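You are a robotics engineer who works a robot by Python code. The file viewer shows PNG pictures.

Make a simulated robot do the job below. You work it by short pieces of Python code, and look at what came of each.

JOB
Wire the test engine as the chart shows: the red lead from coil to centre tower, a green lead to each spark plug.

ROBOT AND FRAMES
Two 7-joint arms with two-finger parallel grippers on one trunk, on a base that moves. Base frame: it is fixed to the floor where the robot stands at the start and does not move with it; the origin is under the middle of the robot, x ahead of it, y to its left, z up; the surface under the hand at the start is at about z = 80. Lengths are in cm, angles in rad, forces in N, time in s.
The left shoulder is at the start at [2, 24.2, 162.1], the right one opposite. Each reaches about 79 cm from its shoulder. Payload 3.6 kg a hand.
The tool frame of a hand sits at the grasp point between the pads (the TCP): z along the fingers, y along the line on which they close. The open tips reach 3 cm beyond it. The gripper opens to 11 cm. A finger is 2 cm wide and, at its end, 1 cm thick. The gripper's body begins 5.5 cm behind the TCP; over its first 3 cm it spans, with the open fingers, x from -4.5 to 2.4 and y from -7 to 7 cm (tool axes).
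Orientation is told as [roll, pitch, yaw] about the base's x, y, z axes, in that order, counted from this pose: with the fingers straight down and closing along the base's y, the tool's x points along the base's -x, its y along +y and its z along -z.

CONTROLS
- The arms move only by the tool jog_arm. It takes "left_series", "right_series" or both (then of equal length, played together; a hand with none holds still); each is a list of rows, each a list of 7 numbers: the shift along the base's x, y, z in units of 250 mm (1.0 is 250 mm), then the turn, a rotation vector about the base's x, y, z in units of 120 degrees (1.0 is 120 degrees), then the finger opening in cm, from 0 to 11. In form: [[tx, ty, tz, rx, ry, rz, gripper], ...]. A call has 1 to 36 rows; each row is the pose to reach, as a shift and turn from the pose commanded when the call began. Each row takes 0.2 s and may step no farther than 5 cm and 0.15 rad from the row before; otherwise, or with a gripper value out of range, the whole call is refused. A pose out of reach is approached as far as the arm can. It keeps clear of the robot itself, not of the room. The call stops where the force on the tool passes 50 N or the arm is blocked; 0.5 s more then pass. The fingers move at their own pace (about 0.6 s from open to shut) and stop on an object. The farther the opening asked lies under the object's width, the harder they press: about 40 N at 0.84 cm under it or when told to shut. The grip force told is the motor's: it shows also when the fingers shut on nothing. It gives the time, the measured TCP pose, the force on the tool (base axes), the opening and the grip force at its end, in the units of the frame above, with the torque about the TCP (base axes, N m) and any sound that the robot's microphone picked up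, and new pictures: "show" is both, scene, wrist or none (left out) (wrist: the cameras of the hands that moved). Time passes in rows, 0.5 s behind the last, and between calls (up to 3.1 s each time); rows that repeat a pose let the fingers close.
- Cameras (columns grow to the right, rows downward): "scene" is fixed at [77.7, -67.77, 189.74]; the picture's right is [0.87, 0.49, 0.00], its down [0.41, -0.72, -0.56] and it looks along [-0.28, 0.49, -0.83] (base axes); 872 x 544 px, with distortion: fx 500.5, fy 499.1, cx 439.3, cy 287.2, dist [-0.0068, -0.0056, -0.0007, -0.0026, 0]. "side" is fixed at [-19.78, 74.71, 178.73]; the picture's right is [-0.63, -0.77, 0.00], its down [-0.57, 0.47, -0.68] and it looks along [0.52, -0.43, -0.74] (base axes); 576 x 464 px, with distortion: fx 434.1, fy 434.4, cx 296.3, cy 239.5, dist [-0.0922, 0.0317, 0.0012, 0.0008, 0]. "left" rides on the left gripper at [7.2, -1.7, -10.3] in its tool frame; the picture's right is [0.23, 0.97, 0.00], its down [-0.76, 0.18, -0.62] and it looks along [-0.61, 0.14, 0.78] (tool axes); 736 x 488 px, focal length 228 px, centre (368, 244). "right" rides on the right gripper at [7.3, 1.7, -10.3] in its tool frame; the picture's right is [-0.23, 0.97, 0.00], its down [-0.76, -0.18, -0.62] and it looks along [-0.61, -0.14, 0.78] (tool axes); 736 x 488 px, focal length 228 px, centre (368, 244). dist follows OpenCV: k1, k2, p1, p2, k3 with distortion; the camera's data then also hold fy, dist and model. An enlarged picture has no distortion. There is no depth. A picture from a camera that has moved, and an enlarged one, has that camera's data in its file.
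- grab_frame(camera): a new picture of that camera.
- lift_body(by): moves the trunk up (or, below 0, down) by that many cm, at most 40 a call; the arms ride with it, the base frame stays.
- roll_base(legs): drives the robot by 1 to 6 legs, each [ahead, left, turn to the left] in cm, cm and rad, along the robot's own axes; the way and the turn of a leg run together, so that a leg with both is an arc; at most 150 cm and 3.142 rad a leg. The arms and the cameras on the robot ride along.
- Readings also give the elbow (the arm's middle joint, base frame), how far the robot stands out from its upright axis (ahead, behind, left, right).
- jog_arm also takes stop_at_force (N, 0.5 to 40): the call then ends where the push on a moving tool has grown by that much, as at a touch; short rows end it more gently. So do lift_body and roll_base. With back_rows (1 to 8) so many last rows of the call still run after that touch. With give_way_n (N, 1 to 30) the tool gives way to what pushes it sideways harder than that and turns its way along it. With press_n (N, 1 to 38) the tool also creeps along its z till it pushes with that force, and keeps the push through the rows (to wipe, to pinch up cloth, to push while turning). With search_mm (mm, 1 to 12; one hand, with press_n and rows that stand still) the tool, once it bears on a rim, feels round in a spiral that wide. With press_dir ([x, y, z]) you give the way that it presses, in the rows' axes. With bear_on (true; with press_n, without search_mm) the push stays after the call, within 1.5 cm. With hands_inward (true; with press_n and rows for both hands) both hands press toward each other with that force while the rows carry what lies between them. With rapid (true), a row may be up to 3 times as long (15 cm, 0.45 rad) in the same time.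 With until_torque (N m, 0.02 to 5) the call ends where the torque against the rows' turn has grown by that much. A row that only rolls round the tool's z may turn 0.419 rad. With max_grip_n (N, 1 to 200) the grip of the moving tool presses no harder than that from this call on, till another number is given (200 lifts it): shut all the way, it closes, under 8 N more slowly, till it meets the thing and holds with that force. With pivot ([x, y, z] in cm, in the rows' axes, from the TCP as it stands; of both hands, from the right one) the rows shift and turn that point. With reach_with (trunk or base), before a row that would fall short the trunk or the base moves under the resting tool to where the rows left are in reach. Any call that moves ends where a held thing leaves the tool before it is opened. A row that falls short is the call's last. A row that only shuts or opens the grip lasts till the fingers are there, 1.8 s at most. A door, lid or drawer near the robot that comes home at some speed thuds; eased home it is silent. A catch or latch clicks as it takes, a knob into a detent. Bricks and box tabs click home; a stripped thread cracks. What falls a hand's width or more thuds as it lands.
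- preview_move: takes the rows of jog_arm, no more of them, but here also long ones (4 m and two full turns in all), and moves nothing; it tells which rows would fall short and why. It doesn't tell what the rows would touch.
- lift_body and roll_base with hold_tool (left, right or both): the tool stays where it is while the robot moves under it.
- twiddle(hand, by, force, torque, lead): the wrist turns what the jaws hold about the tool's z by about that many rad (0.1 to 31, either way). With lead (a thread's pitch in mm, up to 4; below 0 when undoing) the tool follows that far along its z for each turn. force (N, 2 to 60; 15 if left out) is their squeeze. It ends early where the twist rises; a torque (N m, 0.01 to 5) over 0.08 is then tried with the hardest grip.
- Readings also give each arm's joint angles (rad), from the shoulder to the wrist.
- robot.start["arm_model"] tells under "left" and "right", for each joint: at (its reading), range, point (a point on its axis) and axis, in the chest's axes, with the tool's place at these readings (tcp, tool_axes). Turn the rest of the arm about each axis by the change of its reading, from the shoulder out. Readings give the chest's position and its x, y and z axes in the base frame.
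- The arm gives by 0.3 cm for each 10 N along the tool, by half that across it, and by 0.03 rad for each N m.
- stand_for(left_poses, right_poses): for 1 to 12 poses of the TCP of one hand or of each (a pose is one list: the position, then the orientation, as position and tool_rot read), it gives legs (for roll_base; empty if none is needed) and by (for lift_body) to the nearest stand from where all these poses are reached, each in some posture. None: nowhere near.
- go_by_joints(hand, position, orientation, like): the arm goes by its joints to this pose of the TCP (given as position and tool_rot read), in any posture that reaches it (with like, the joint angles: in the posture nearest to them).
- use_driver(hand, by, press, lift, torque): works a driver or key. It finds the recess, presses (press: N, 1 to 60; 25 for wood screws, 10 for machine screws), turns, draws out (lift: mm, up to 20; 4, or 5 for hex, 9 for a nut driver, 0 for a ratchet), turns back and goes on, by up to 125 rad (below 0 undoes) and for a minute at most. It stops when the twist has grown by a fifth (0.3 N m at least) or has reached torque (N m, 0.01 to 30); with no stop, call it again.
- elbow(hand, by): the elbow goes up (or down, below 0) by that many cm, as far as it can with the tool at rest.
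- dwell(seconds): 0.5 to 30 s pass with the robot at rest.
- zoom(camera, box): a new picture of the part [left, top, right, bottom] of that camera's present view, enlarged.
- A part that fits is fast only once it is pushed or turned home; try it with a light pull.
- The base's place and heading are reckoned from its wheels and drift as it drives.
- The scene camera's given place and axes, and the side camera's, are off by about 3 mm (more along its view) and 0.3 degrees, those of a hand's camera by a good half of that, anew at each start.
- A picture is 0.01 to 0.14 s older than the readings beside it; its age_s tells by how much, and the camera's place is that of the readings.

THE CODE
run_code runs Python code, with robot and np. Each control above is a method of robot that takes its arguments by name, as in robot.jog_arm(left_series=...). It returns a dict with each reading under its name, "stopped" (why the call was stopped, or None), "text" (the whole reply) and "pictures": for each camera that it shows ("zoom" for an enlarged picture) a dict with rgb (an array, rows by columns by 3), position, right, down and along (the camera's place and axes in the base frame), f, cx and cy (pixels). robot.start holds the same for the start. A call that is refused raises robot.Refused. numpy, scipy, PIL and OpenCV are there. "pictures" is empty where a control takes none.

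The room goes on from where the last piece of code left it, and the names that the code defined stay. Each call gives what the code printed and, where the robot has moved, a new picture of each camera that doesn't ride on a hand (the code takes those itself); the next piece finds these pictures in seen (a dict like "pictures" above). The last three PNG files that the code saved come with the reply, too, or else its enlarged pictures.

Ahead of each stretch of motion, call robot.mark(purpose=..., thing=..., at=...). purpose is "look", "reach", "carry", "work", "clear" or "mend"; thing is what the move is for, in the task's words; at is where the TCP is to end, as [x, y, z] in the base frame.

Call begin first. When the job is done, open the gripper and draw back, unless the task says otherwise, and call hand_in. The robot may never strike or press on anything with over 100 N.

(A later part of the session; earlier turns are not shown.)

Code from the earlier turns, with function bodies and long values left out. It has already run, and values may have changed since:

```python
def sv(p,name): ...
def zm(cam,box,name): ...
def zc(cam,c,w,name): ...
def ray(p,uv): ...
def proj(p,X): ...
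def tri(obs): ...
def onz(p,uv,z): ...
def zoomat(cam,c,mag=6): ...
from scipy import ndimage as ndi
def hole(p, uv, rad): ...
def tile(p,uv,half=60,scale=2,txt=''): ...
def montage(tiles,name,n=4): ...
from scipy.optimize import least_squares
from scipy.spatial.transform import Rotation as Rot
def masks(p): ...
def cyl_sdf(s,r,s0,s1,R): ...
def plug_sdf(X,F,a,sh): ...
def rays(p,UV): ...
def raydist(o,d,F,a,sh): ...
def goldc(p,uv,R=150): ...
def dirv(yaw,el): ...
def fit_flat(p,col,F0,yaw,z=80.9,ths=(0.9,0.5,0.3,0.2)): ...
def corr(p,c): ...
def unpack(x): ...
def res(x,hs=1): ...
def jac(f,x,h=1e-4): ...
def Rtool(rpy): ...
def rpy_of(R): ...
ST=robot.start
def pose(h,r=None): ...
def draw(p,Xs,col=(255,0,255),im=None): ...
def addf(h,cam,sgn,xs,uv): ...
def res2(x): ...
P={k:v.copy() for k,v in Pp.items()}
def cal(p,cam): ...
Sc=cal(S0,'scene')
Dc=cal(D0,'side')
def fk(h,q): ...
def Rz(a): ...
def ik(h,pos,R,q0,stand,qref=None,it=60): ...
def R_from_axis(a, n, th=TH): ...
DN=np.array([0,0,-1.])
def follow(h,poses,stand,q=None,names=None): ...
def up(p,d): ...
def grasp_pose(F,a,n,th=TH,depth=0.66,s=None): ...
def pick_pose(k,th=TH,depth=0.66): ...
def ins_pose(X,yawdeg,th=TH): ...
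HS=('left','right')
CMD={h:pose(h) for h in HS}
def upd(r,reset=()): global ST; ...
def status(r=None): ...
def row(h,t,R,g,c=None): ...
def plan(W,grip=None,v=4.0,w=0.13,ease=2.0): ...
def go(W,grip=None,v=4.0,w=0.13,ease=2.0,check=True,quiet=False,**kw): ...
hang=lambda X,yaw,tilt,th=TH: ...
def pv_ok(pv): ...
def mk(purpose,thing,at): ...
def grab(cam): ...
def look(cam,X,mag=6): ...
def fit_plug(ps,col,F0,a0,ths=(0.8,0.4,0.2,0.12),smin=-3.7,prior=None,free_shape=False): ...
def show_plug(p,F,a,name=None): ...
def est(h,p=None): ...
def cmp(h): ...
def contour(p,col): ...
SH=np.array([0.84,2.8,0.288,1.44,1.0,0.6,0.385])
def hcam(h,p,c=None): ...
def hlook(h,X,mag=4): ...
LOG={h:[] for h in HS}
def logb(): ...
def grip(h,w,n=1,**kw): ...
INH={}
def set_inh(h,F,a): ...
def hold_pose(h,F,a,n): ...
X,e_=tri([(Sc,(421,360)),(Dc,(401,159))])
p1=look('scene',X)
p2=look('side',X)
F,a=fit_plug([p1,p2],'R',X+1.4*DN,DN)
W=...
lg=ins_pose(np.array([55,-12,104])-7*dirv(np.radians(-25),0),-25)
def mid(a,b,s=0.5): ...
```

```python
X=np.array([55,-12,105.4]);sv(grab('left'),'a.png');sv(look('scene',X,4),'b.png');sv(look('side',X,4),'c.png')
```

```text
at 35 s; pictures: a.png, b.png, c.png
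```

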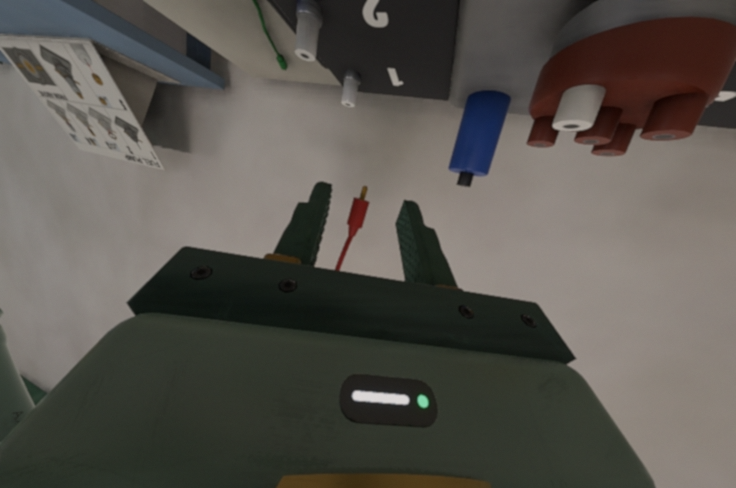

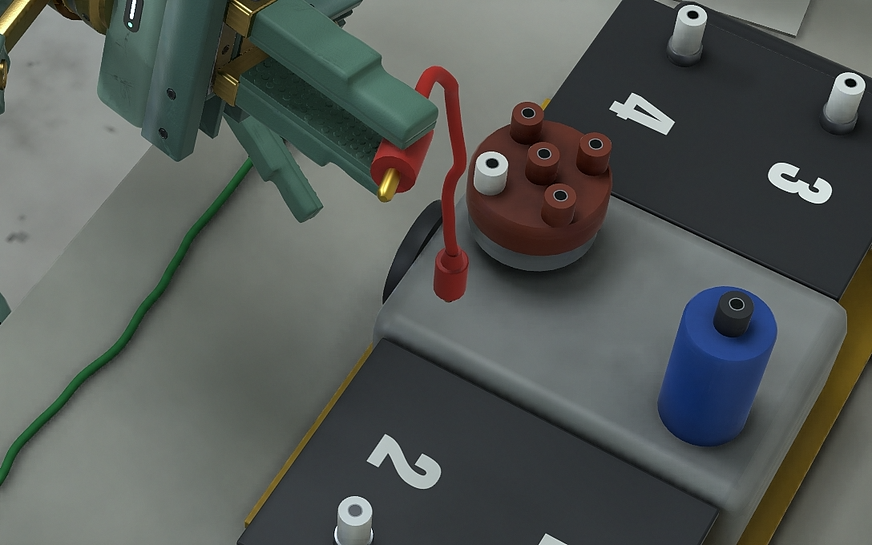

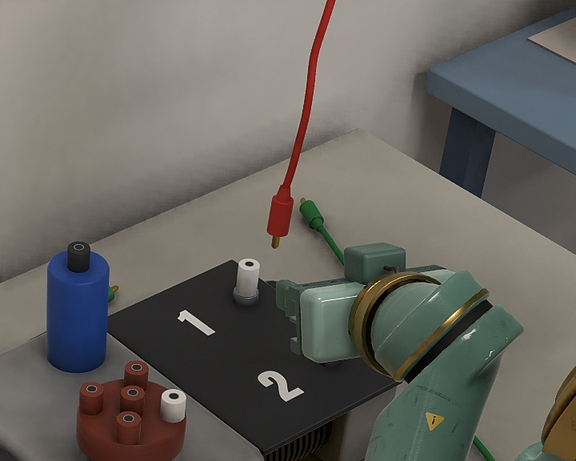

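```python
X,e_=tri([(Sc,(484,281)),(Dc,(359,123))]);print(X,e_)
p1=look('scene',X);p2=look('side',X)
Fw,aw=fit_plug([p1,p2],'R',X+1.4*DN,DN);print(Fw,aw)
p=hlook('left',X,5);Fh,ah=fit_plug([p],'R',Fw,aw);print(Fh,ah);show_plug(p,Fh,ah,'a.png')
Fh,ah=fit_plug([p],'R',Fw,aw,prior=lambda F,a:np.repeat(a-aw,10));print(Fh,ah)
print({h:np.mean(LOG[h],0) for h in HS})
```

```text
[ 56.102 -12.513 106.332] [0.03851493587410169, 0.03851493587411025]
  fit n [245, 250] med 0.006 []
[ 55.991 -12.223 105.11 ] [-0.026  0.107 -0.994]
  fit n [183] med 0.003 []
[ 56.551 -12.358 105.4  ] [ 0.124  0.038 -0.992]
  fit n [181] med 0.002 []
[ 56.361 -12.284 105.408] [-0.028  0.098 -0.995]
{'left': array([-0.161, -0.084, -0.202]), 'right': array([-0.058,  0.141, -0.106])}
at 35 s; pictures: a.png
```

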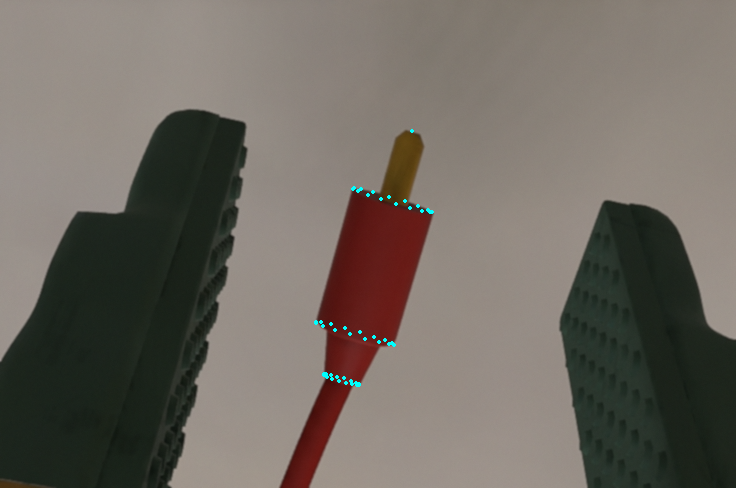

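```python
def perp(n,a): n=np.array(n,float);n=n-a*(n@a);return n/np.linalg.norm(n)
g=grasp_pose(Fh,aw,perp(dirv(np.radians(-25),0),aw),depth=0.85)
mk('reach','red lead',g[0])
go({'left':[g]},{'left':3.6},v=2.5,quiet=True);grip('left',0);logb()
def inhand(h,col,F0,a0,cams=('scene','side'),name='a.png'):
    b=np.mean(LOG[h][-12:],0);ims=[]
    ps=[look(c,F0+b-1.2*a0) for c in cams]
    aw=a0
    if len(ps)==2:
        Fw,aw=fit_plug(ps,col,F0+b,a0,ths=(0.5,0.25,0.12,0.08));print('fixed',Fw,aw);ims=[show_plug(q,Fw,aw) for q in ps]
    p=hlook(h,F0-1.2*a0,4);y=CMD[h][1][:,1]
    F,a=fit_plug([p],col,F0,aw,ths=(0.4,0.2,0.1,0.06),prior=lambda F,a:np.repeat(a-aw,10));print('hand',F,a)
    ims.append(show_plug(p,F,a))
    montage([im.crop((im.size[0]//2-200,im.size[1]//2-220,im.size[0]//2+200,im.size[1]//2+220)) for im in ims],name,3)
    return F,a
F,a=inhand('left','R',Fh,aw)
```

```text
t 38.0 stopped None
  left [54.26, -11.68, 107.85] [0.175, -1.055, -0.59] F [-0.1, -0.7, 0.3] w 1.53 39.9 q [ 0.57  0.13 -0.78  1.96  0.41 -1.5   0.87] elb [24.42, 15.09, 102.75] err [-0.09 -0.07 -0.29]
  right [56.6, -25.5, 133.26] [-1.521, 0.242, 1.376] F [0.0, -0.5, 0.5] w 1.56 39.6 q [ 1.05  0.27 -0.74  2.15  0.41 -2.13 -0.32] elb [34.27, -41.89, 113.64] err [ 0.09  0.08 -0.09]
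  fit n [136, 7] med 0.013 []
fixed [ 57.951 -14.776 107.52 ] [ 0.123  0.008 -0.992]
  fit n [152] med 0.005 []
hand [ 57.306 -12.53  104.866] [ 0.017  0.136 -0.991]
at 42 s; pictures: scene, side, a.png
```

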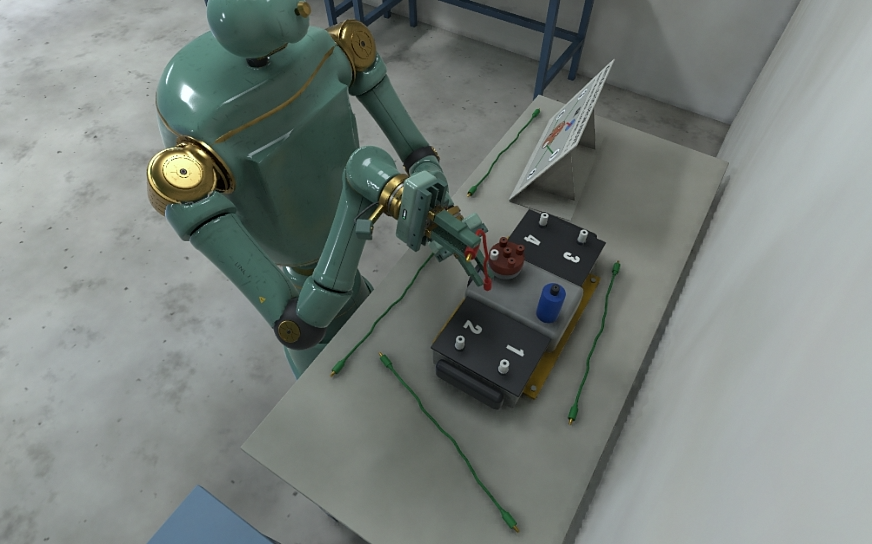

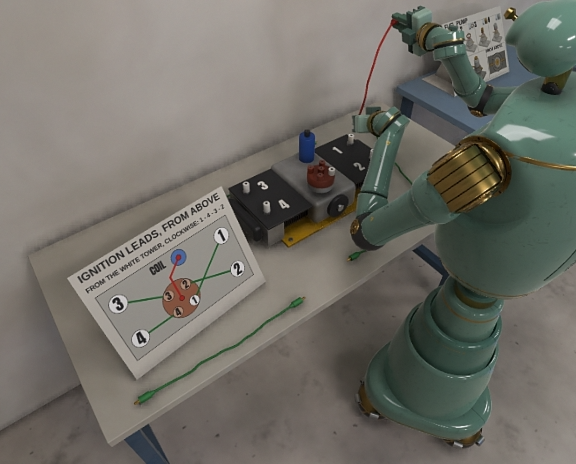

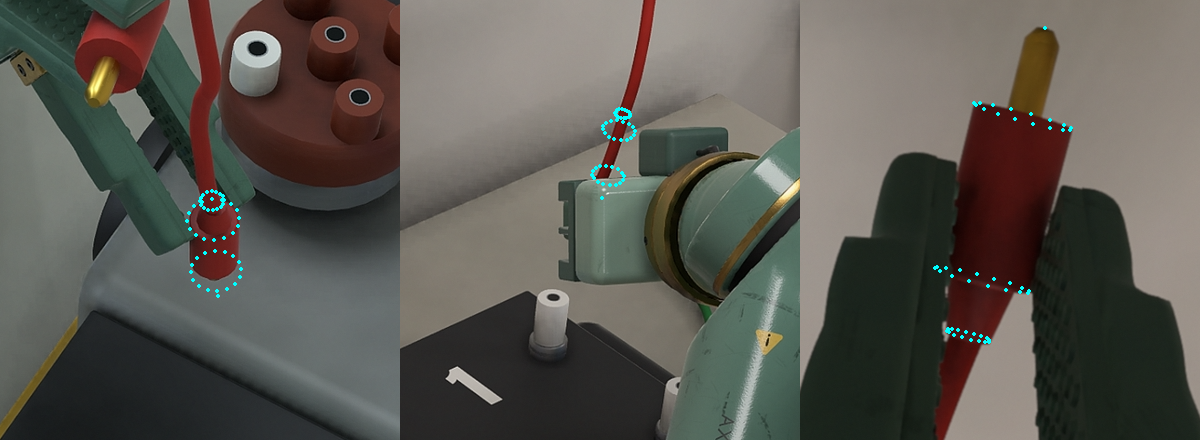

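```python
p1=look('scene',F-1.2*a,10);sv(p1,'a.png')
p=hlook('left',F-1.2*a,4);F,a=fit_plug([p],'R',F,a,ths=(0.3,0.15,0.08),prior=lambda F,a:np.repeat(a-aw,3));print(F,a);show_plug(p,F,a,'b.png');set_inh('left',F,a)
t,R=CMD['left'];c0=t+R@np.array([-1,0,3.]);n=perp(R[:,2],a);print('depth',(c0-F)@n,'s',(c0-F)@a)
sv(grab('left'),'c.png')
```

```text
fit n [157] med 0.005 []
[ 57.315 -12.536 104.86 ] [ 0.005  0.139 -0.99 ]
in hand left (array([1.403, 0.127, 4.294]), array([0.899, 0.042, 0.436])) 64.15626018499383
depth -0.11691625930124999 s -2.7300915163207016
at 48 s; pictures: a.png, b.png, c.png
```

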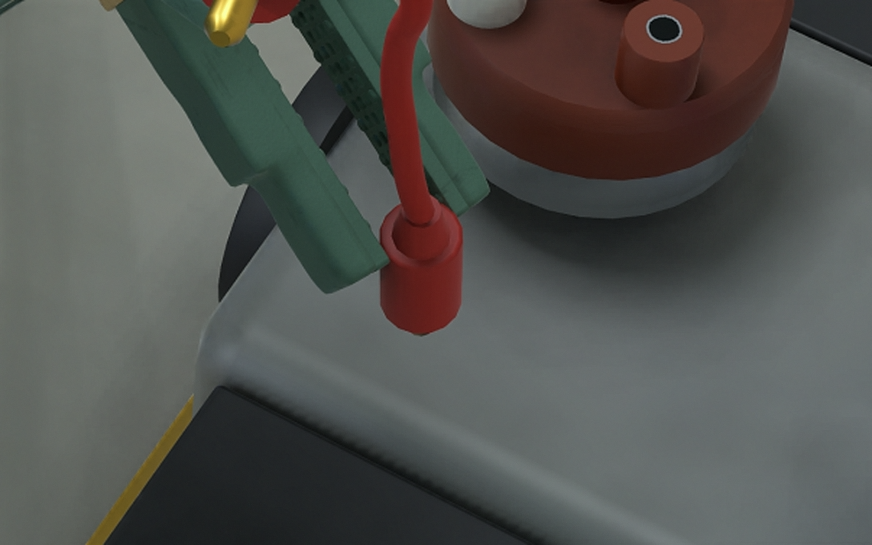

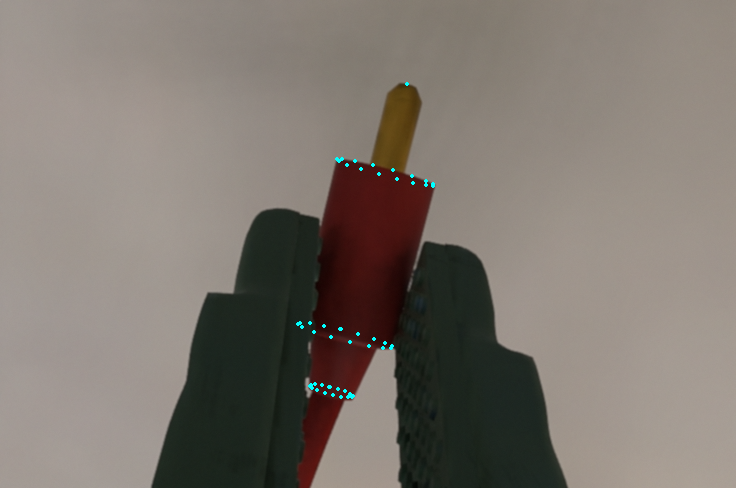

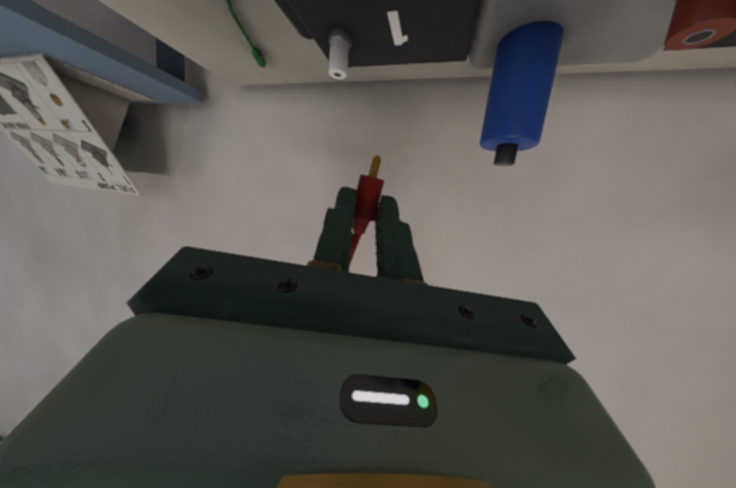

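```python
g=grasp_pose(F-0.127*CMD['left'][1][:,1],aw,perp(dirv(np.radians(-25),0),aw),depth=0.85)
mk('mend','red lead',g[0])
grip('left',2.8)
go({'left':[g]},v=1.0,quiet=True)
def where(h,col,F0,a0,name=None,wt=10):
    p=hlook(h,F0-1.2*a0,4);F,a=fit_plug([p],col,F0,a0,ths=(0.9,0.5,0.25,0.12,0.06),prior=lambda F,a:np.repeat(a-a0,wt))
    t,R=CMD[h];c0=t+R@np.array([-1,0,3.]);n=perp(R[:,2],a);print(ST['clock'],F,a,'depth %.2f s %.2f lat %.2f'%((c0-F)@n,(c0-F)@a,(F-1.4*a-t)@R[:,1]))
    if name:show_plug(p,F,a,name)
    return F,a
F1,a1=where('left','R',F,aw,'a.png')
```

```text
t 48.7 stopped None
  left [54.14, -11.73, 107.88] [0.175, -1.055, -0.59] F [-0.7, 0.2, 0.1] w 2.81 0.0 q [ 0.57  0.13 -0.78  1.96  0.41 -1.51  0.87] elb [24.53, 15.1, 102.48] err [-0.21 -0.12 -0.26]
  right [56.6, -25.5, 133.27] [-1.521, 0.242, 1.376] F [-0.1, 0.5, -0.1] w 1.56 39.9 q [ 1.05  0.27 -0.74  2.15  0.41 -2.13 -0.32] elb [34.27, -41.89, 113.64] err [ 0.09  0.08 -0.08]
  fit n [168] med 0.001 []
49.9 [ 42.9    -8.675 106.033] [-0.026  0.108 -0.994] depth 15.61 s -1.86 lat -2.36
at 51 s; pictures: scene, side, a.png
```

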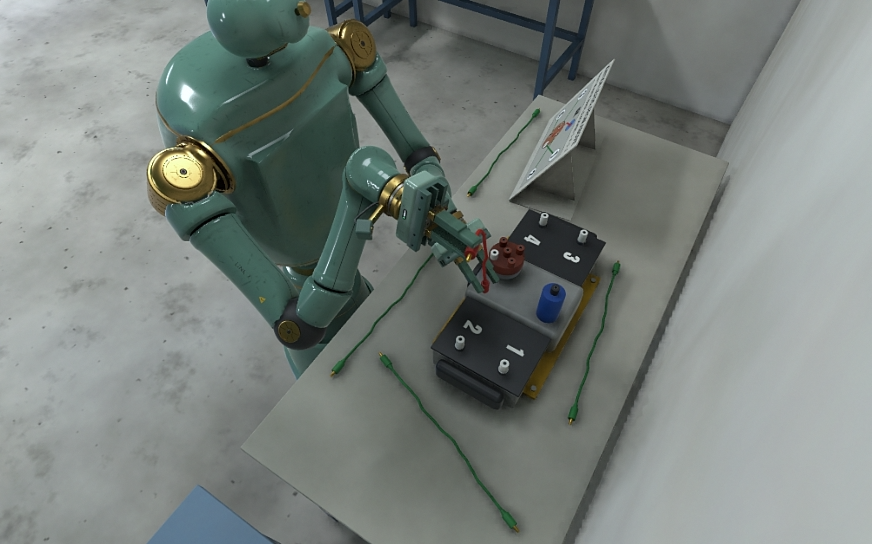

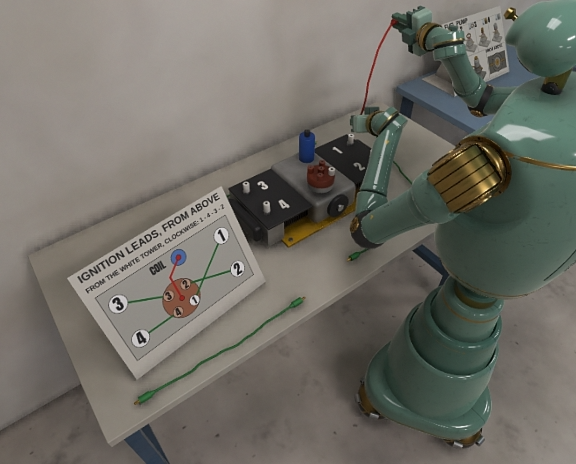

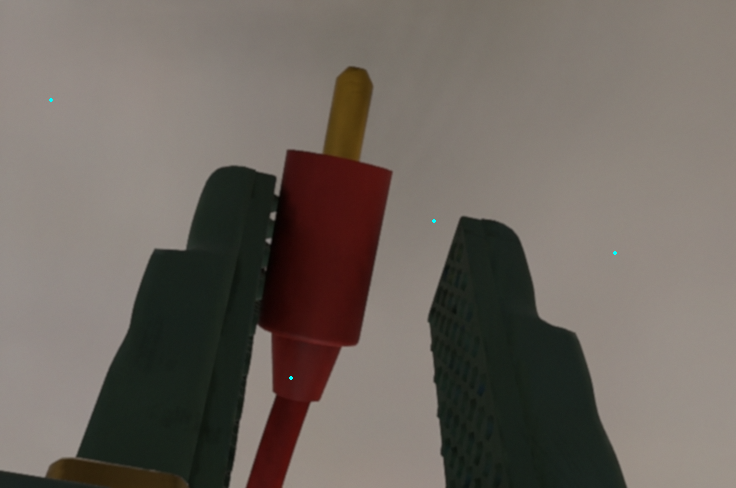

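```python
F2,a2=where('left','R',F1,aw,'a.png');sv(look('scene',F2-1.2*a2,8),'b.png')
```

```text
fit n [0] med 0.0 []
49.9 [ 42.9    -8.675 106.033] [-0.026  0.107 -0.994] depth 15.61 s -1.86 lat -2.36
at 54 s; pictures: a.png, b.png
```

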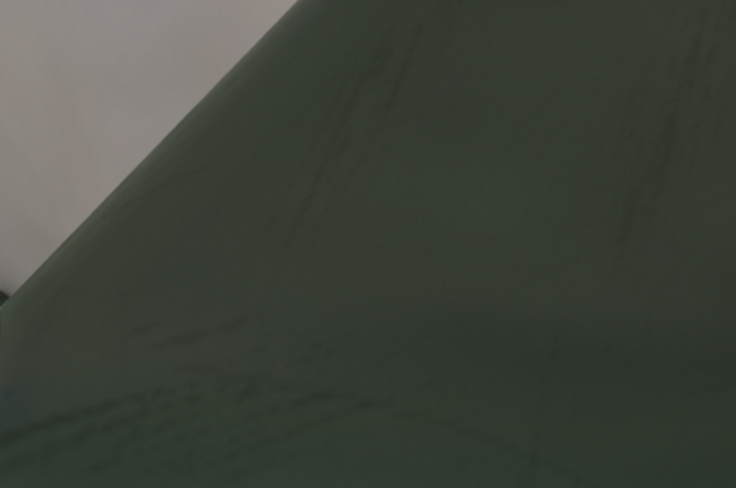

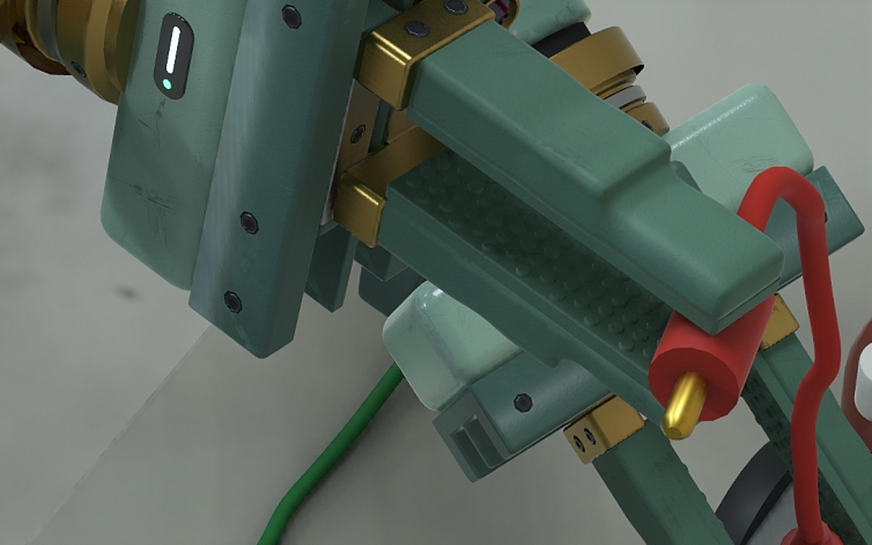

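```python
def fit_plug(ps,col,F0,a0,ths=(0.8,0.4,0.2,0.12),smin=-3.7,prior=None,verbose=True):
    F0=np.array(F0,float);a0=np.array(a0,float);a0/=np.linalg.norm(a0);e1=np.cross(a0,[0.3,0.5,0.8]);e1/=np.linalg.norm(e1);e2=np.cross(a0,e1)
    def A(x): a=a0+x[3]*e1+x[4]*e2;return a/np.linalg.norm(a)
    RS=[rays(p,contour(p,col)) for p in ps];x=np.r_[F0,0,0]
    for th in ths:
        sel=[]
        for o,d in RS:
            d=d[np.linalg.norm(np.cross(d,x[:3]-1.2*A(x)-o),axis=1)<4]
            v,s=raydist(o,d,x[:3],A(x),SH);idx=np.nonzero((abs(v)<th)&(s>smin))[0];sel.append((o,d[idx[::max(1,len(idx)//150)]]))
        def f(x):
            r=[raydist(o,d,x[:3],A(x),SH)[0]*np.linalg.norm(F0-o)/np.linalg.norm(x[:3]-o) for o,d in sel if len(d)]+[(x[:3]-F0)*0.02,x[3:5]*0.02]
            if prior: r.append(np.atleast_1d(prior(x[:3],A(x))))
            return np.concatenate(r)
        so=least_squares(f,x,jac=lambda x:jac(f,x,1e-3),loss='cauchy',f_scale=th/4,max_nfev=25,bounds=(np.r_[F0-3,-1,-1],np.r_[F0+3,1,1]));x=so.x
    if verbose:print('  fit n',[len(d) for o,d in sel],'med',np.round(np.median(abs(so.fun)),3))
    return x[:3],A(x)
F2,a2=where('left','R',np.array([56.7,-12.7,105]),aw,'a.png');sv(look('scene',F2-1.2*a2,8),'b.png')
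```

```text
fit n [162] med 0.003
49.9 [ 56.214 -12.057 105.349] [-0.025  0.103 -0.994] depth 2.09 s -1.82 lat 0.14
at 54 s; pictures: a.png, b.png
```

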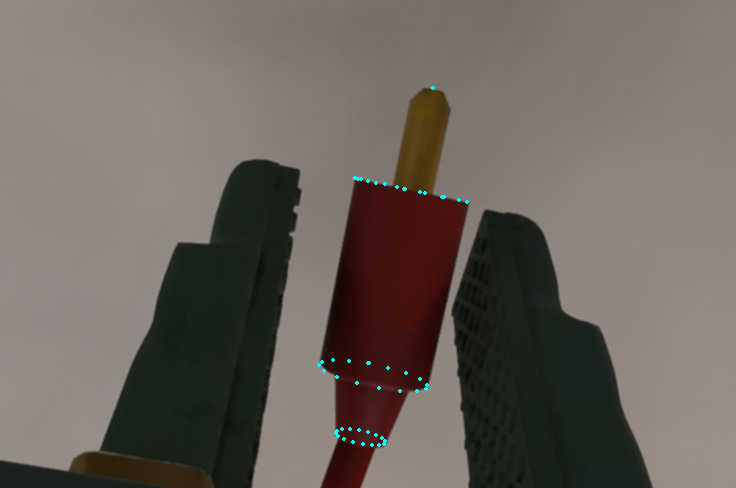

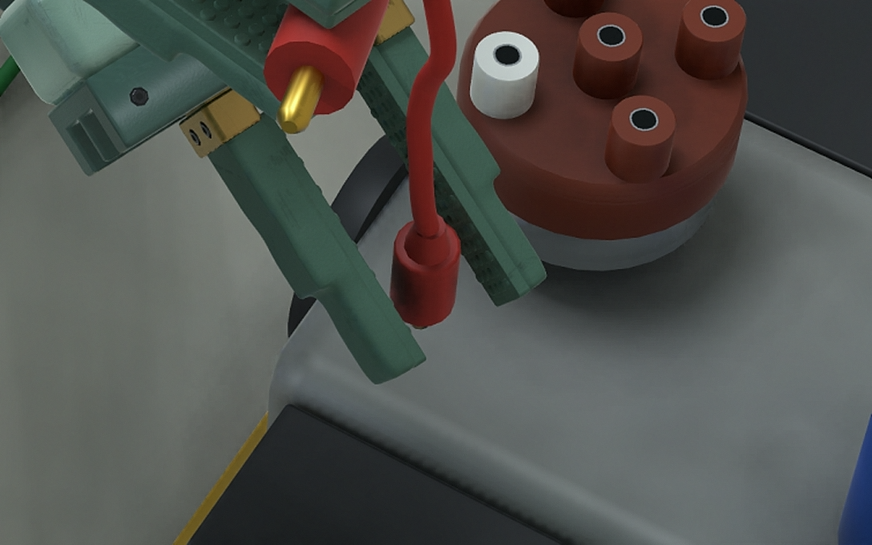

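```python
F3,a3=where('left','R',F2,aw)
```

```text
fit n [162] med 0.003
49.9 [ 56.233 -12.064 105.346] [-0.025  0.103 -0.994] depth 2.07 s -1.82 lat 0.14
at 54 s; pictures: 183_zoom.png
```

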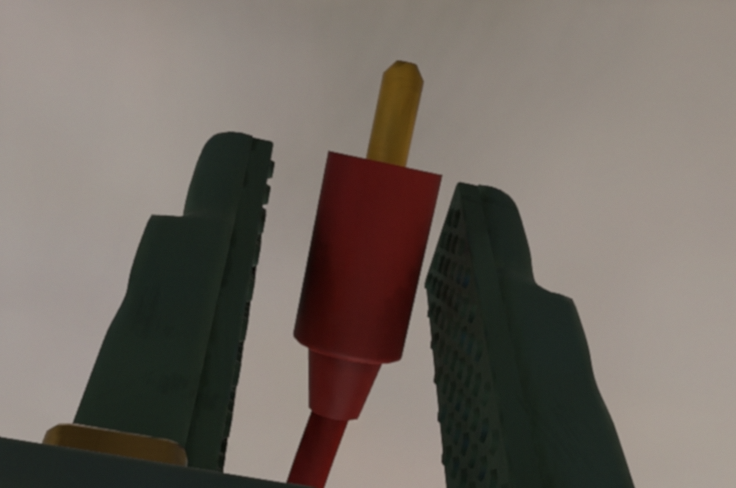

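```python
g=grasp_pose((F3+Fh)/2,aw,perp(dirv(np.radians(-25),0),aw),depth=1.15,s=-2.2)
mk('mend','red lead',g[0])
go({'left':[g]},v=0.6,quiet=True)
F4,a4=where('left','R',F3,aw)
grip('left',0,max_grip_n=6)
F4,a4=where('left','R',F4,aw,'a.png')
```

```text
fit n [154] med 0.002
54.8 [ 56.233 -12.136 105.331] [-0.026  0.097 -0.995] depth 1.23 s -2.25 lat 0.02
t 55.9 stopped None
  left [54.39, -11.89, 107.54] [0.188, -1.055, -0.602] F [0.4, 0.2, 0.5] w 1.63 4.3 q [ 0.57  0.12 -0.78  1.95  0.39 -1.49  0.86] elb [24.17, 15.12, 102.83] err [-0.17 -0.27 -0.52]
  right [56.6, -25.5, 133.27] [-1.521, 0.242, 1.376] F [-0.7, 0.3, -0.5] w 1.56 40.1 q [ 1.05  0.27 -0.74  2.15  0.41 -2.13 -0.32] elb [34.27, -41.89, 113.64] err [ 0.09  0.08 -0.08]
  fit n [164] med 0.003
55.9 [ 56.205 -12.144 105.324] [-0.029  0.094 -0.995] depth 1.25 s -2.25 lat 0.00
at 56 s; pictures: scene, side, a.png
```

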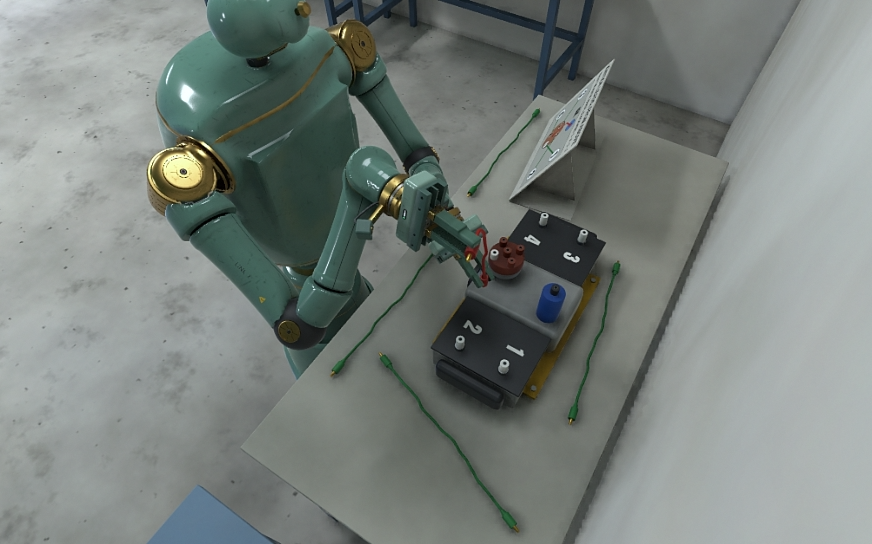

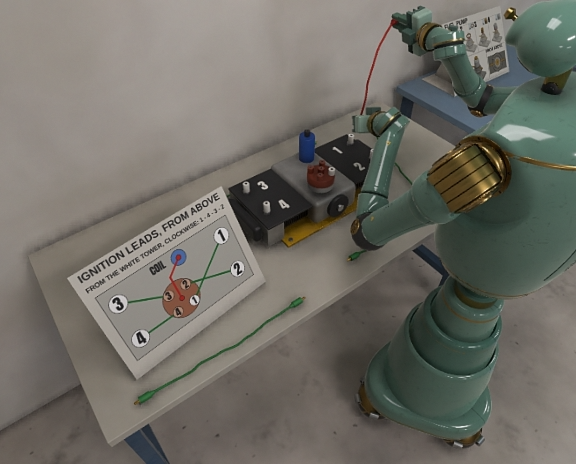

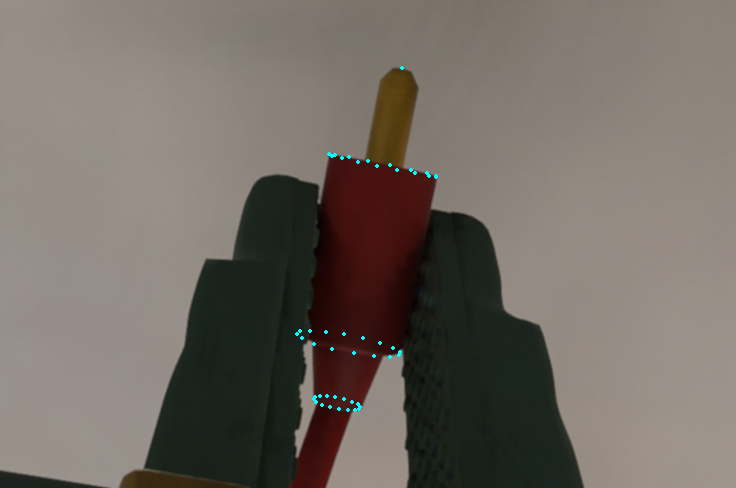

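```python
set_inh('left',F4,a4)
def ins(h,X,yaw,dz=0,a=DN): return hold_pose(h,np.array(X,float)+[0,0,dz],a,dirv(np.radians(yaw),0))
def bias(h): return np.mean(LOG[h][-10:],0)
WL=[ins('left',[55.5,-4,105.3],-15),ins('left',P['TC']-bias('left'),-4,4.5)]
WR=[hold_pose('right',[67,-19,120],[0.45,-0.6,-0.65],dirv(np.radians(35),0)),ins('right',P['CO']-bias('right'),55,4.5)]
mk('carry','red lead',WR[-1][0])
go({'left':WL,'right':WR},v=3,max_grip_n=200);logb()
sv(grab('left'),'a.png');sv(grab('right'),'b.png');sv(look('scene',[62,0,104],4),'c.png')
```

```text
in hand left (array([ 1.572, -0.016,  2.829]), array([ 0.905, -0.013,  0.426])) 64.80976837873287
rows 17
t 60.3 stopped None
  left [52.85, 3.8, 104.97] [0.036, -1.132, -0.111] F [-0.6, -0.2, -0.4] w 1.52 40.2 q [ 0.29  0.36 -0.57  2.17  0.2  -1.42  1.05] elb [16.59, 23.07, 100.7] err [-0.11 -0.11 -0.3 ]
  right [67.7, -4.61, 108.04] [-0.004, -1.137, 0.963] F [0.1, -0.1, 0.4] w 1.56 40.2 q [ 0.95 -0.02 -0.61  1.09  1.22 -0.94 -0.29] elb [33.01, -33.06, 110.79] err [ 0.08  0.36 -0.17]
at 60 s; pictures: scene, side, a.png, b.png, c.png
```

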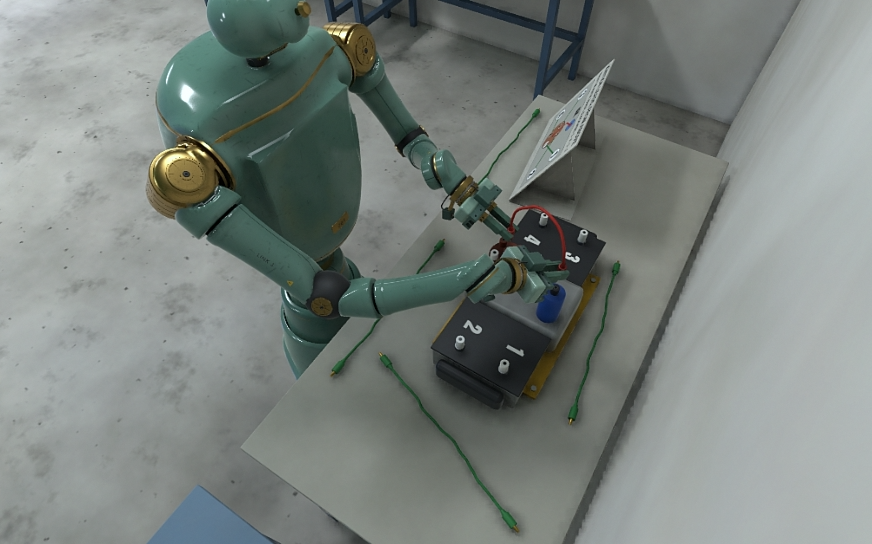

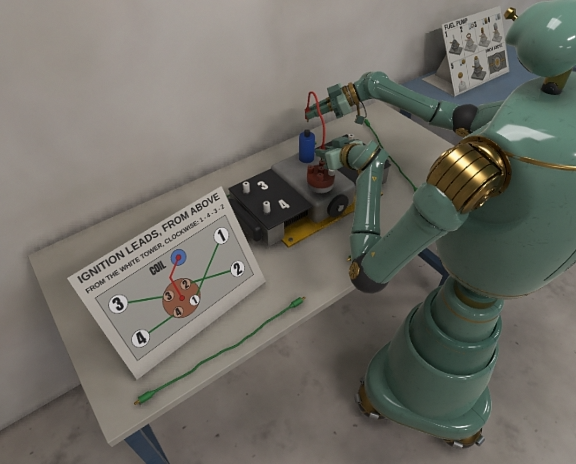

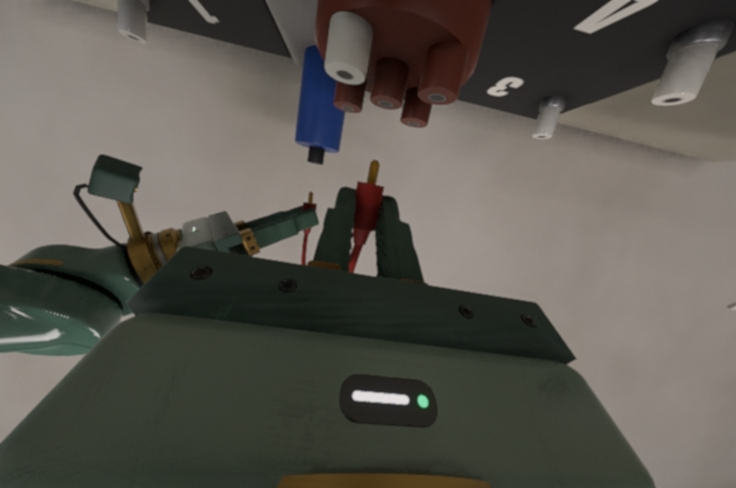

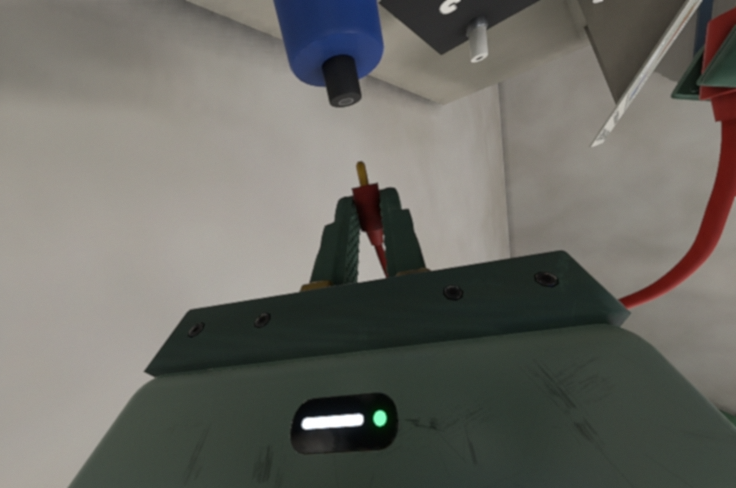

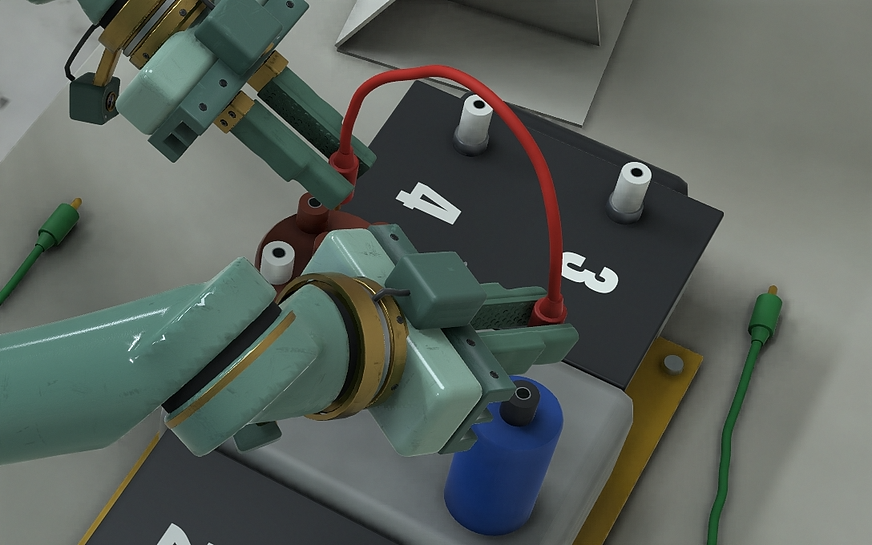

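```python
def held(h): t,R=CMD[h];return t+R@INH[h][0],R@INH[h][1]
def find_hole(p,X,search=0.8):
    # match a dark disc in a pale ring, drawn as seen from this camera
    g=ndi.gaussian_filter(np.asarray(p['rgb']).astype(float)[...,1],0.6);g=np.log(g+12);c=proj(p,X);an=np.linspace(0,2*np.pi,40,endpoint=False)
    sc=p['f']/((X-p['position'])@p['along']);best=None
    def score(cs,k):
        out=0
        for r,w in((0.385,1),(0.28,-0.6),(0.12,-0.4)):
            o=proj(p,X+k*r*np.c_[np.cos(an),np.sin(an),0*an])-c;Q=cs[:,None,:]+o
            out=out+w*ndi.map_coordinates(g,[Q[...,1],Q[...,0]],order=1,mode='nearest')
        return np.tanh(out/0.35).mean(1)
    n=int(search*sc);gr=np.arange(-n,n+1,1.0);cs=c+np.stack(np.meshgrid(gr,gr),-1).reshape(-1,2)
    c1=cs[score(cs,1).argmax()];gr=np.arange(-2,2.1,0.2);cs=c1+np.stack(np.meshgrid(gr,gr),-1).reshape(-1,2);s=score(cs,1)
    return cs[s.argmax()],s.max()
def shifted(p,X,uv):
    o,d=ray(p,uv);q=dict(p);q['position']=X-d*((X-o)@d);return q
def view(cam,X,mag=None):
    if cam in HS:
        b=bias(cam);p=hlook(cam,X-b,mag or 3);p['position']=p['position']+b;return p
    return look(cam,X,mag or 6)
def rel(h,col,sock,cams,name='a.png'):
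    F0,a0=held(h);F0=F0+bias(h);X=P[sock];obs=[];ims=[];Ns=[];out={}
    for cam in cams:
        dist=np.linalg.norm(X-CMD[cam][0])+10 if cam in HS else 0
        p=view(cam,(X+F0-2*a0)/2,min(6,dist/4.8) if cam in HS else 6)
        uv,s=find_hole(p,X);q=shifted(p,X,uv)
        F,a=fit_plug([q],col,F0+(q['position']-p['position'])*(cam==h),a0,ths=(0.5,0.25,0.12,0.07),prior=lambda F,a:np.r_[np.repeat(a-a0,2),(F-F0)*(0.1 if cam!=h else 0)])
        tip=F+1.2*a;obs.append((q,proj(q,tip)));nn=np.cross(F-q['position'],a);nn/=np.linalg.norm(nn);Ns.append(nn)
        print(cam,'score %.2f'%s,'shift',q['position']-p['position'],'tip-sock',tip-X,'a',a);out[cam]=(p,q,F,a)
        im=show_plug(q,F,a);im=draw(q,[X],(255,0,255),im);w_,h_=im.size;ims.append(im.crop((w_//2-170,h_//2-230,w_//2+170,h_//2+230)))
    montage(ims,name,4)
    if len(cams)>1:
        T,e=tri(obs);ax=np.linalg.svd(np.array(Ns))[2][-1];ax*=np.sign(ax@a0);print('TRI tip-sock',T-X,np.round(e,3),'axis',ax);out['d']=T-X;out['a']=ax
    return out
oR=rel('right','R','CO',['right','left','side'],'a.png')
oL=rel('left','R','TC',['left','side'],'b.png')
def towers(h,names,name='c.png'):
    p=view(h,P['TC'],3);A=[];b=[];uvs=[]
    for k in names:
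        uv,s=find_hole(p,P[k]);o,d=ray(p,uv);M=np.eye(3)-np.outer(d,d);A.append(M);b.append(M@(P[k]-o));uvs.append(uv)
    s,res_=np.linalg.lstsq(np.vstack(A),np.concatenate(b),rcond=None)[:2];q=dict(p);q['position']=p['position']+s
    draw(q,[P[k] for k in names]).save(name);print('cam shift',s,np.sqrt(res_));return s+bias(h)
bL=towers('left',['T1','T2','T3','T4','TC'])
p,q,F,a=oL['left'];print('tip-sock by towers',F+1.2*a-q['position']+p['position']-bias('left')+bL-P['TC'])
```

```text
fit n [187] med 0.006
right score 0.74 shift [-0.014  0.119  0.233] tip-sock [-0.004  0.091  3.48 ] a [-0.008 -0.021 -1.   ]
  fit n [152] med 0.005
left score 0.52 shift [0.168 0.662 0.12 ] tip-sock [0.56  0.626 3.64 ] a [-0.002 -0.016 -1.   ]
  fit n [154] med 0.007
side score 0.79 shift [-0.011 -0.003 -0.01 ] tip-sock [ 0.301 -0.343  3.155] a [ 0.003 -0.031 -1.   ]
TRI tip-sock [-0.003  0.352  3.552] [0.193 0.391 0.329] axis [-0.008 -0.018 -1.   ]
  fit n [156] med 0.016
left score 0.66 shift [-0.01   0.031 -0.028] tip-sock [0.679 0.05  3.214] a [-0.029 -0.033 -0.999]
  fit n [110] med 0.018
side score 0.99 shift [-0.017 -0.009 -0.008] tip-sock [ 0.668 -0.687  2.189] a [-0.108  0.104 -0.989]
TRI tip-sock [-0.241  0.104  3.234] [0.114 0.114] axis [ 0.035 -0.031 -0.999]
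cam shift [-1.849 -0.008  0.743] [0.958]
tip-sock by towers [-1.159  0.011  3.986]
at 60 s; pictures: a.png, b.png, c.png
```

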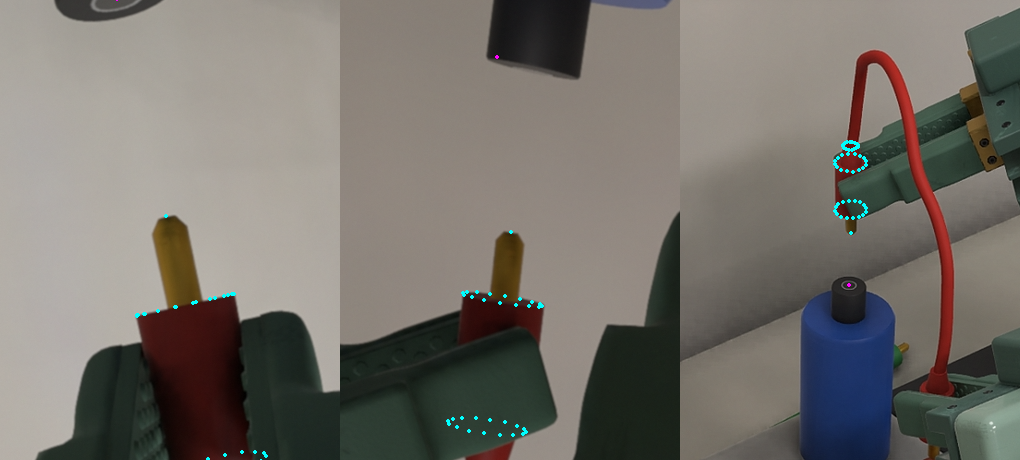

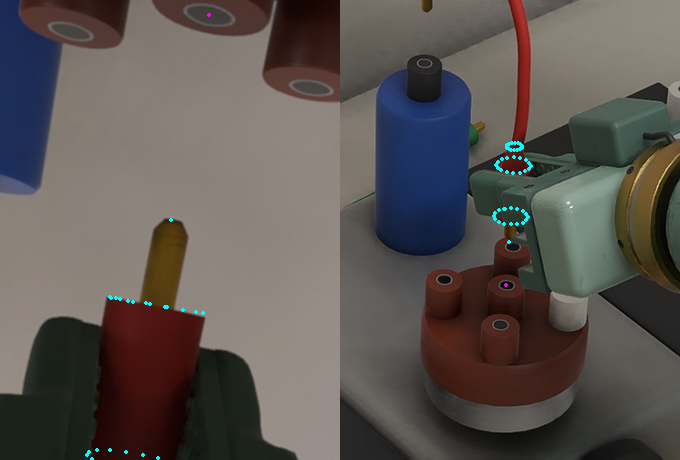

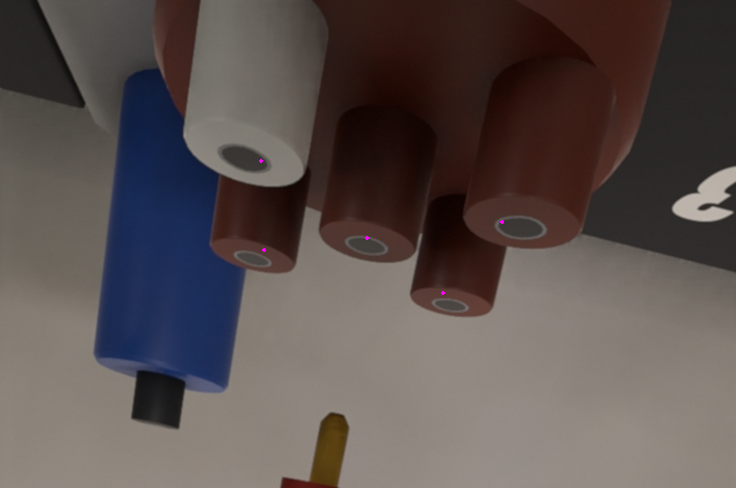

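```python
def hits_box(o,d,t,R,lo,hi):
    oo=R.T@(o-t);dd=d@R;dd=np.where(abs(dd)<1e-9,1e-9,dd);t1=(np.array(lo)-oo)/dd;t2=(np.array(hi)-oo)/dd
    return np.minimum(t1,t2).max(1)<np.maximum(t1,t2).min(1)
_contour0=contour
def contour(p,col):
    U=_contour0(p,col)
    if 'fingers' in p:
        t,R,m=p['fingers'];o,d=rays(p,U)
        U=U[~(hits_box(o,d,t,R,[-1-m,0.8-m,-6],[1+m,2.3,3+m])|hits_box(o,d,t,R,[-1-m,-2.3,-6],[1+m,-0.8+m,3+m]))]
    return U
def refit(h,col,name=None,wt=10):
    F0,a0=held(h);p=hlook(h,F0-0.5*a0,5);p['fingers']=(*CMD[h],0.1)
    n=perp(CMD[h][1][:,2],a0)
    F,a=fit_plug([p],col,F0,a0,ths=(0.5,0.25,0.12,0.06),prior=lambda F,a:np.r_[np.repeat((a-a0)@n,wt),(a-a0)*0.5])
    if name:show_plug(p,F,a,name)
    print('moved in hand',F-F0,a-a0);return F,a
def pin_tip(p,F,a):
    y=ndi.binary_opening(masks(p)[2],iterations=1);l,n=ndi.label(y);c=proj(p,F+0.9*a);best=None
    for i in range(1,n+1):
        ys,xs=np.nonzero(l==i)
        if len(xs)<15:continue
        dd=np.linalg.norm([xs.mean()-c[0],ys.mean()-c[1]])
        if best is None or dd<best[0]:best=(dd,np.c_[xs,ys].astype(float))
    U=best[1];u=proj(p,F+a)-proj(p,F);u/=np.linalg.norm(u);v=np.array([-u[1],u[0]]);sc=p['f']/((F-p['position'])@p['along'])
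    s=U@u;m=s>s.max()-0.45*sc
    return (s.max()+0.3-0.265*sc)*u+(U[m]@v).mean()*v   # point about 1.2 cm from the boot's face
for h in HS:
    F,a=refit(h,'R','a.png' if h=='left' else 'b.png');set_inh(h,F,a)
def towers(h,names,name=None):
    p=view(h,P['TC'],3);A=[];b=[]
    for k in names:
        uv,s=find_hole(p,P[k],0.3);uv=hole2(p,P[k],uv);o,d=ray(p,uv);M=np.eye(3)-np.outer(d,d);A.append(M);b.append(M@(P[k]-o))
    s,res_=np.linalg.lstsq(np.vstack(A),np.concatenate(b),rcond=None)[:2];q=dict(p);q['position']=p['position']+s
    if name:draw(q,[P[k] for k in names]).save(name)
    print('cam shift',s,np.sqrt(res_));return s+bias(h)
def find_hole(p,X,search=0.4):
    g=ndi.gaussian_filter(np.asarray(p['rgb']).astype(float)[...,1],0.5);g=np.log(g+12);c=proj(p,X);an=np.linspace(0,2*np.pi,40,endpoint=False)
    sc=p['f']/((X-p['position'])@p['along'])
    def score(cs):
        out=0
        for r,w in((0.385,1),(0.27,-0.7),(0.12,-0.3)):
            o=proj(p,X+r*np.c_[np.cos(an),np.sin(an),0*an])-c;Q=cs[:,None,:]+o
            out=out+w*ndi.map_coordinates(g,[Q[...,1],Q[...,0]],order=1,mode='nearest')
        return np.tanh(out/0.12).mean(1)+np.percentile(out,15,axis=1)
    n=int(search*sc);gr=np.arange(-n,n+1,1.0);cs=c+np.stack(np.meshgrid(gr,gr),-1).reshape(-1,2)
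    c1=cs[score(cs).argmax()];gr=np.arange(-2,2.1,0.2);cs=c1+np.stack(np.meshgrid(gr,gr),-1).reshape(-1,2);s=score(cs)
    return cs[s.argmax()],s.max()
hole2=lambda p,X,uv:uv
bL=towers('left',['T1','T2','T3','T4','TC'],'c.png');F,a=held('left');print('left tip-sock',F+1.2*a+bL-P['TC'],a)
def rel(h,sock,cams,name=None):
    # offset b with world = command frame + b, from the hole in the hand camera and the pin in other cameras
    F,a=held(h);X=P[sock];b0=bias(h);A=[np.eye(3)/0.25];B=[b0/0.25];tl=[]
    p=hlook(h,X-b0,5);uv,s=find_hole(p,X-b0,0.7);o,d=ray(p,uv);M=np.eye(3)-np.outer(d,d);A.append(M/0.02);B.append(M@(X-o)/0.02);tl.append(tile(p,uv,80,2,'%s %.2f'%(h,s)))
    for cam in cams:
        p=look(cam,F+b0+a,8);uv=pin_tip(p,F+b0,a);o,d=ray(p,uv);M=np.eye(3)-np.outer(d,d);A.append(M/0.05);B.append(M@(o-F-1.2*a)/0.05);tl.append(tile(p,uv,80,2,cam))
    A=np.vstack(A);B=np.concatenate(B);b=np.linalg.lstsq(A,B,rcond=None)[0]
    print(h,'b',b,'b0',b0,'res',np.linalg.norm((A@b-B).reshape(-1,3),axis=1),'tip-sock',F+1.2*a+b-X,'a',a)
    if name:montage(tl,name)
    return b
bR=rel('right','CO',['side'],'b.png');bL2=rel('left','TC',['side'],'a.png')
```

```text
fit n [185] med 0.004
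moved in hand [0.005 0.    0.003] [0.004 0.005 0.   ]
in hand left (array([ 1.567, -0.015,  2.833]), array([ 0.903, -0.008,  0.429])) 64.60032928404618
  fit n [188] med 0.005
moved in hand [-0.082 -0.101  0.003] [ 0.002 -0.005  0.   ]
in hand right (array([ 1.347, -0.007,  3.189]), array([ 0.909, -0.004,  0.418])) 65.30482242365902
cam shift [-0.063  0.027 -0.01 ] [0.023]
left tip-sock [-0.042  0.06   3.291] [ 0.004  0.005 -1.   ]
right b [-0.073  0.212  0.094] b0 [-0.03   0.139 -0.156] res [1.056 0.139 0.446] tip-sock [-0.084 -0.006  3.509] a [ 0.002 -0.005 -1.   ]
left b [-0.205 -0.01  -0.211] b0 [-0.122 -0.039 -0.205] res [0.351 0.123 0.347] tip-sock [-0.062  0.063  3.295] a [ 0.004  0.005 -1.   ]
at 60 s; pictures: c.png, b.png, a.png
```

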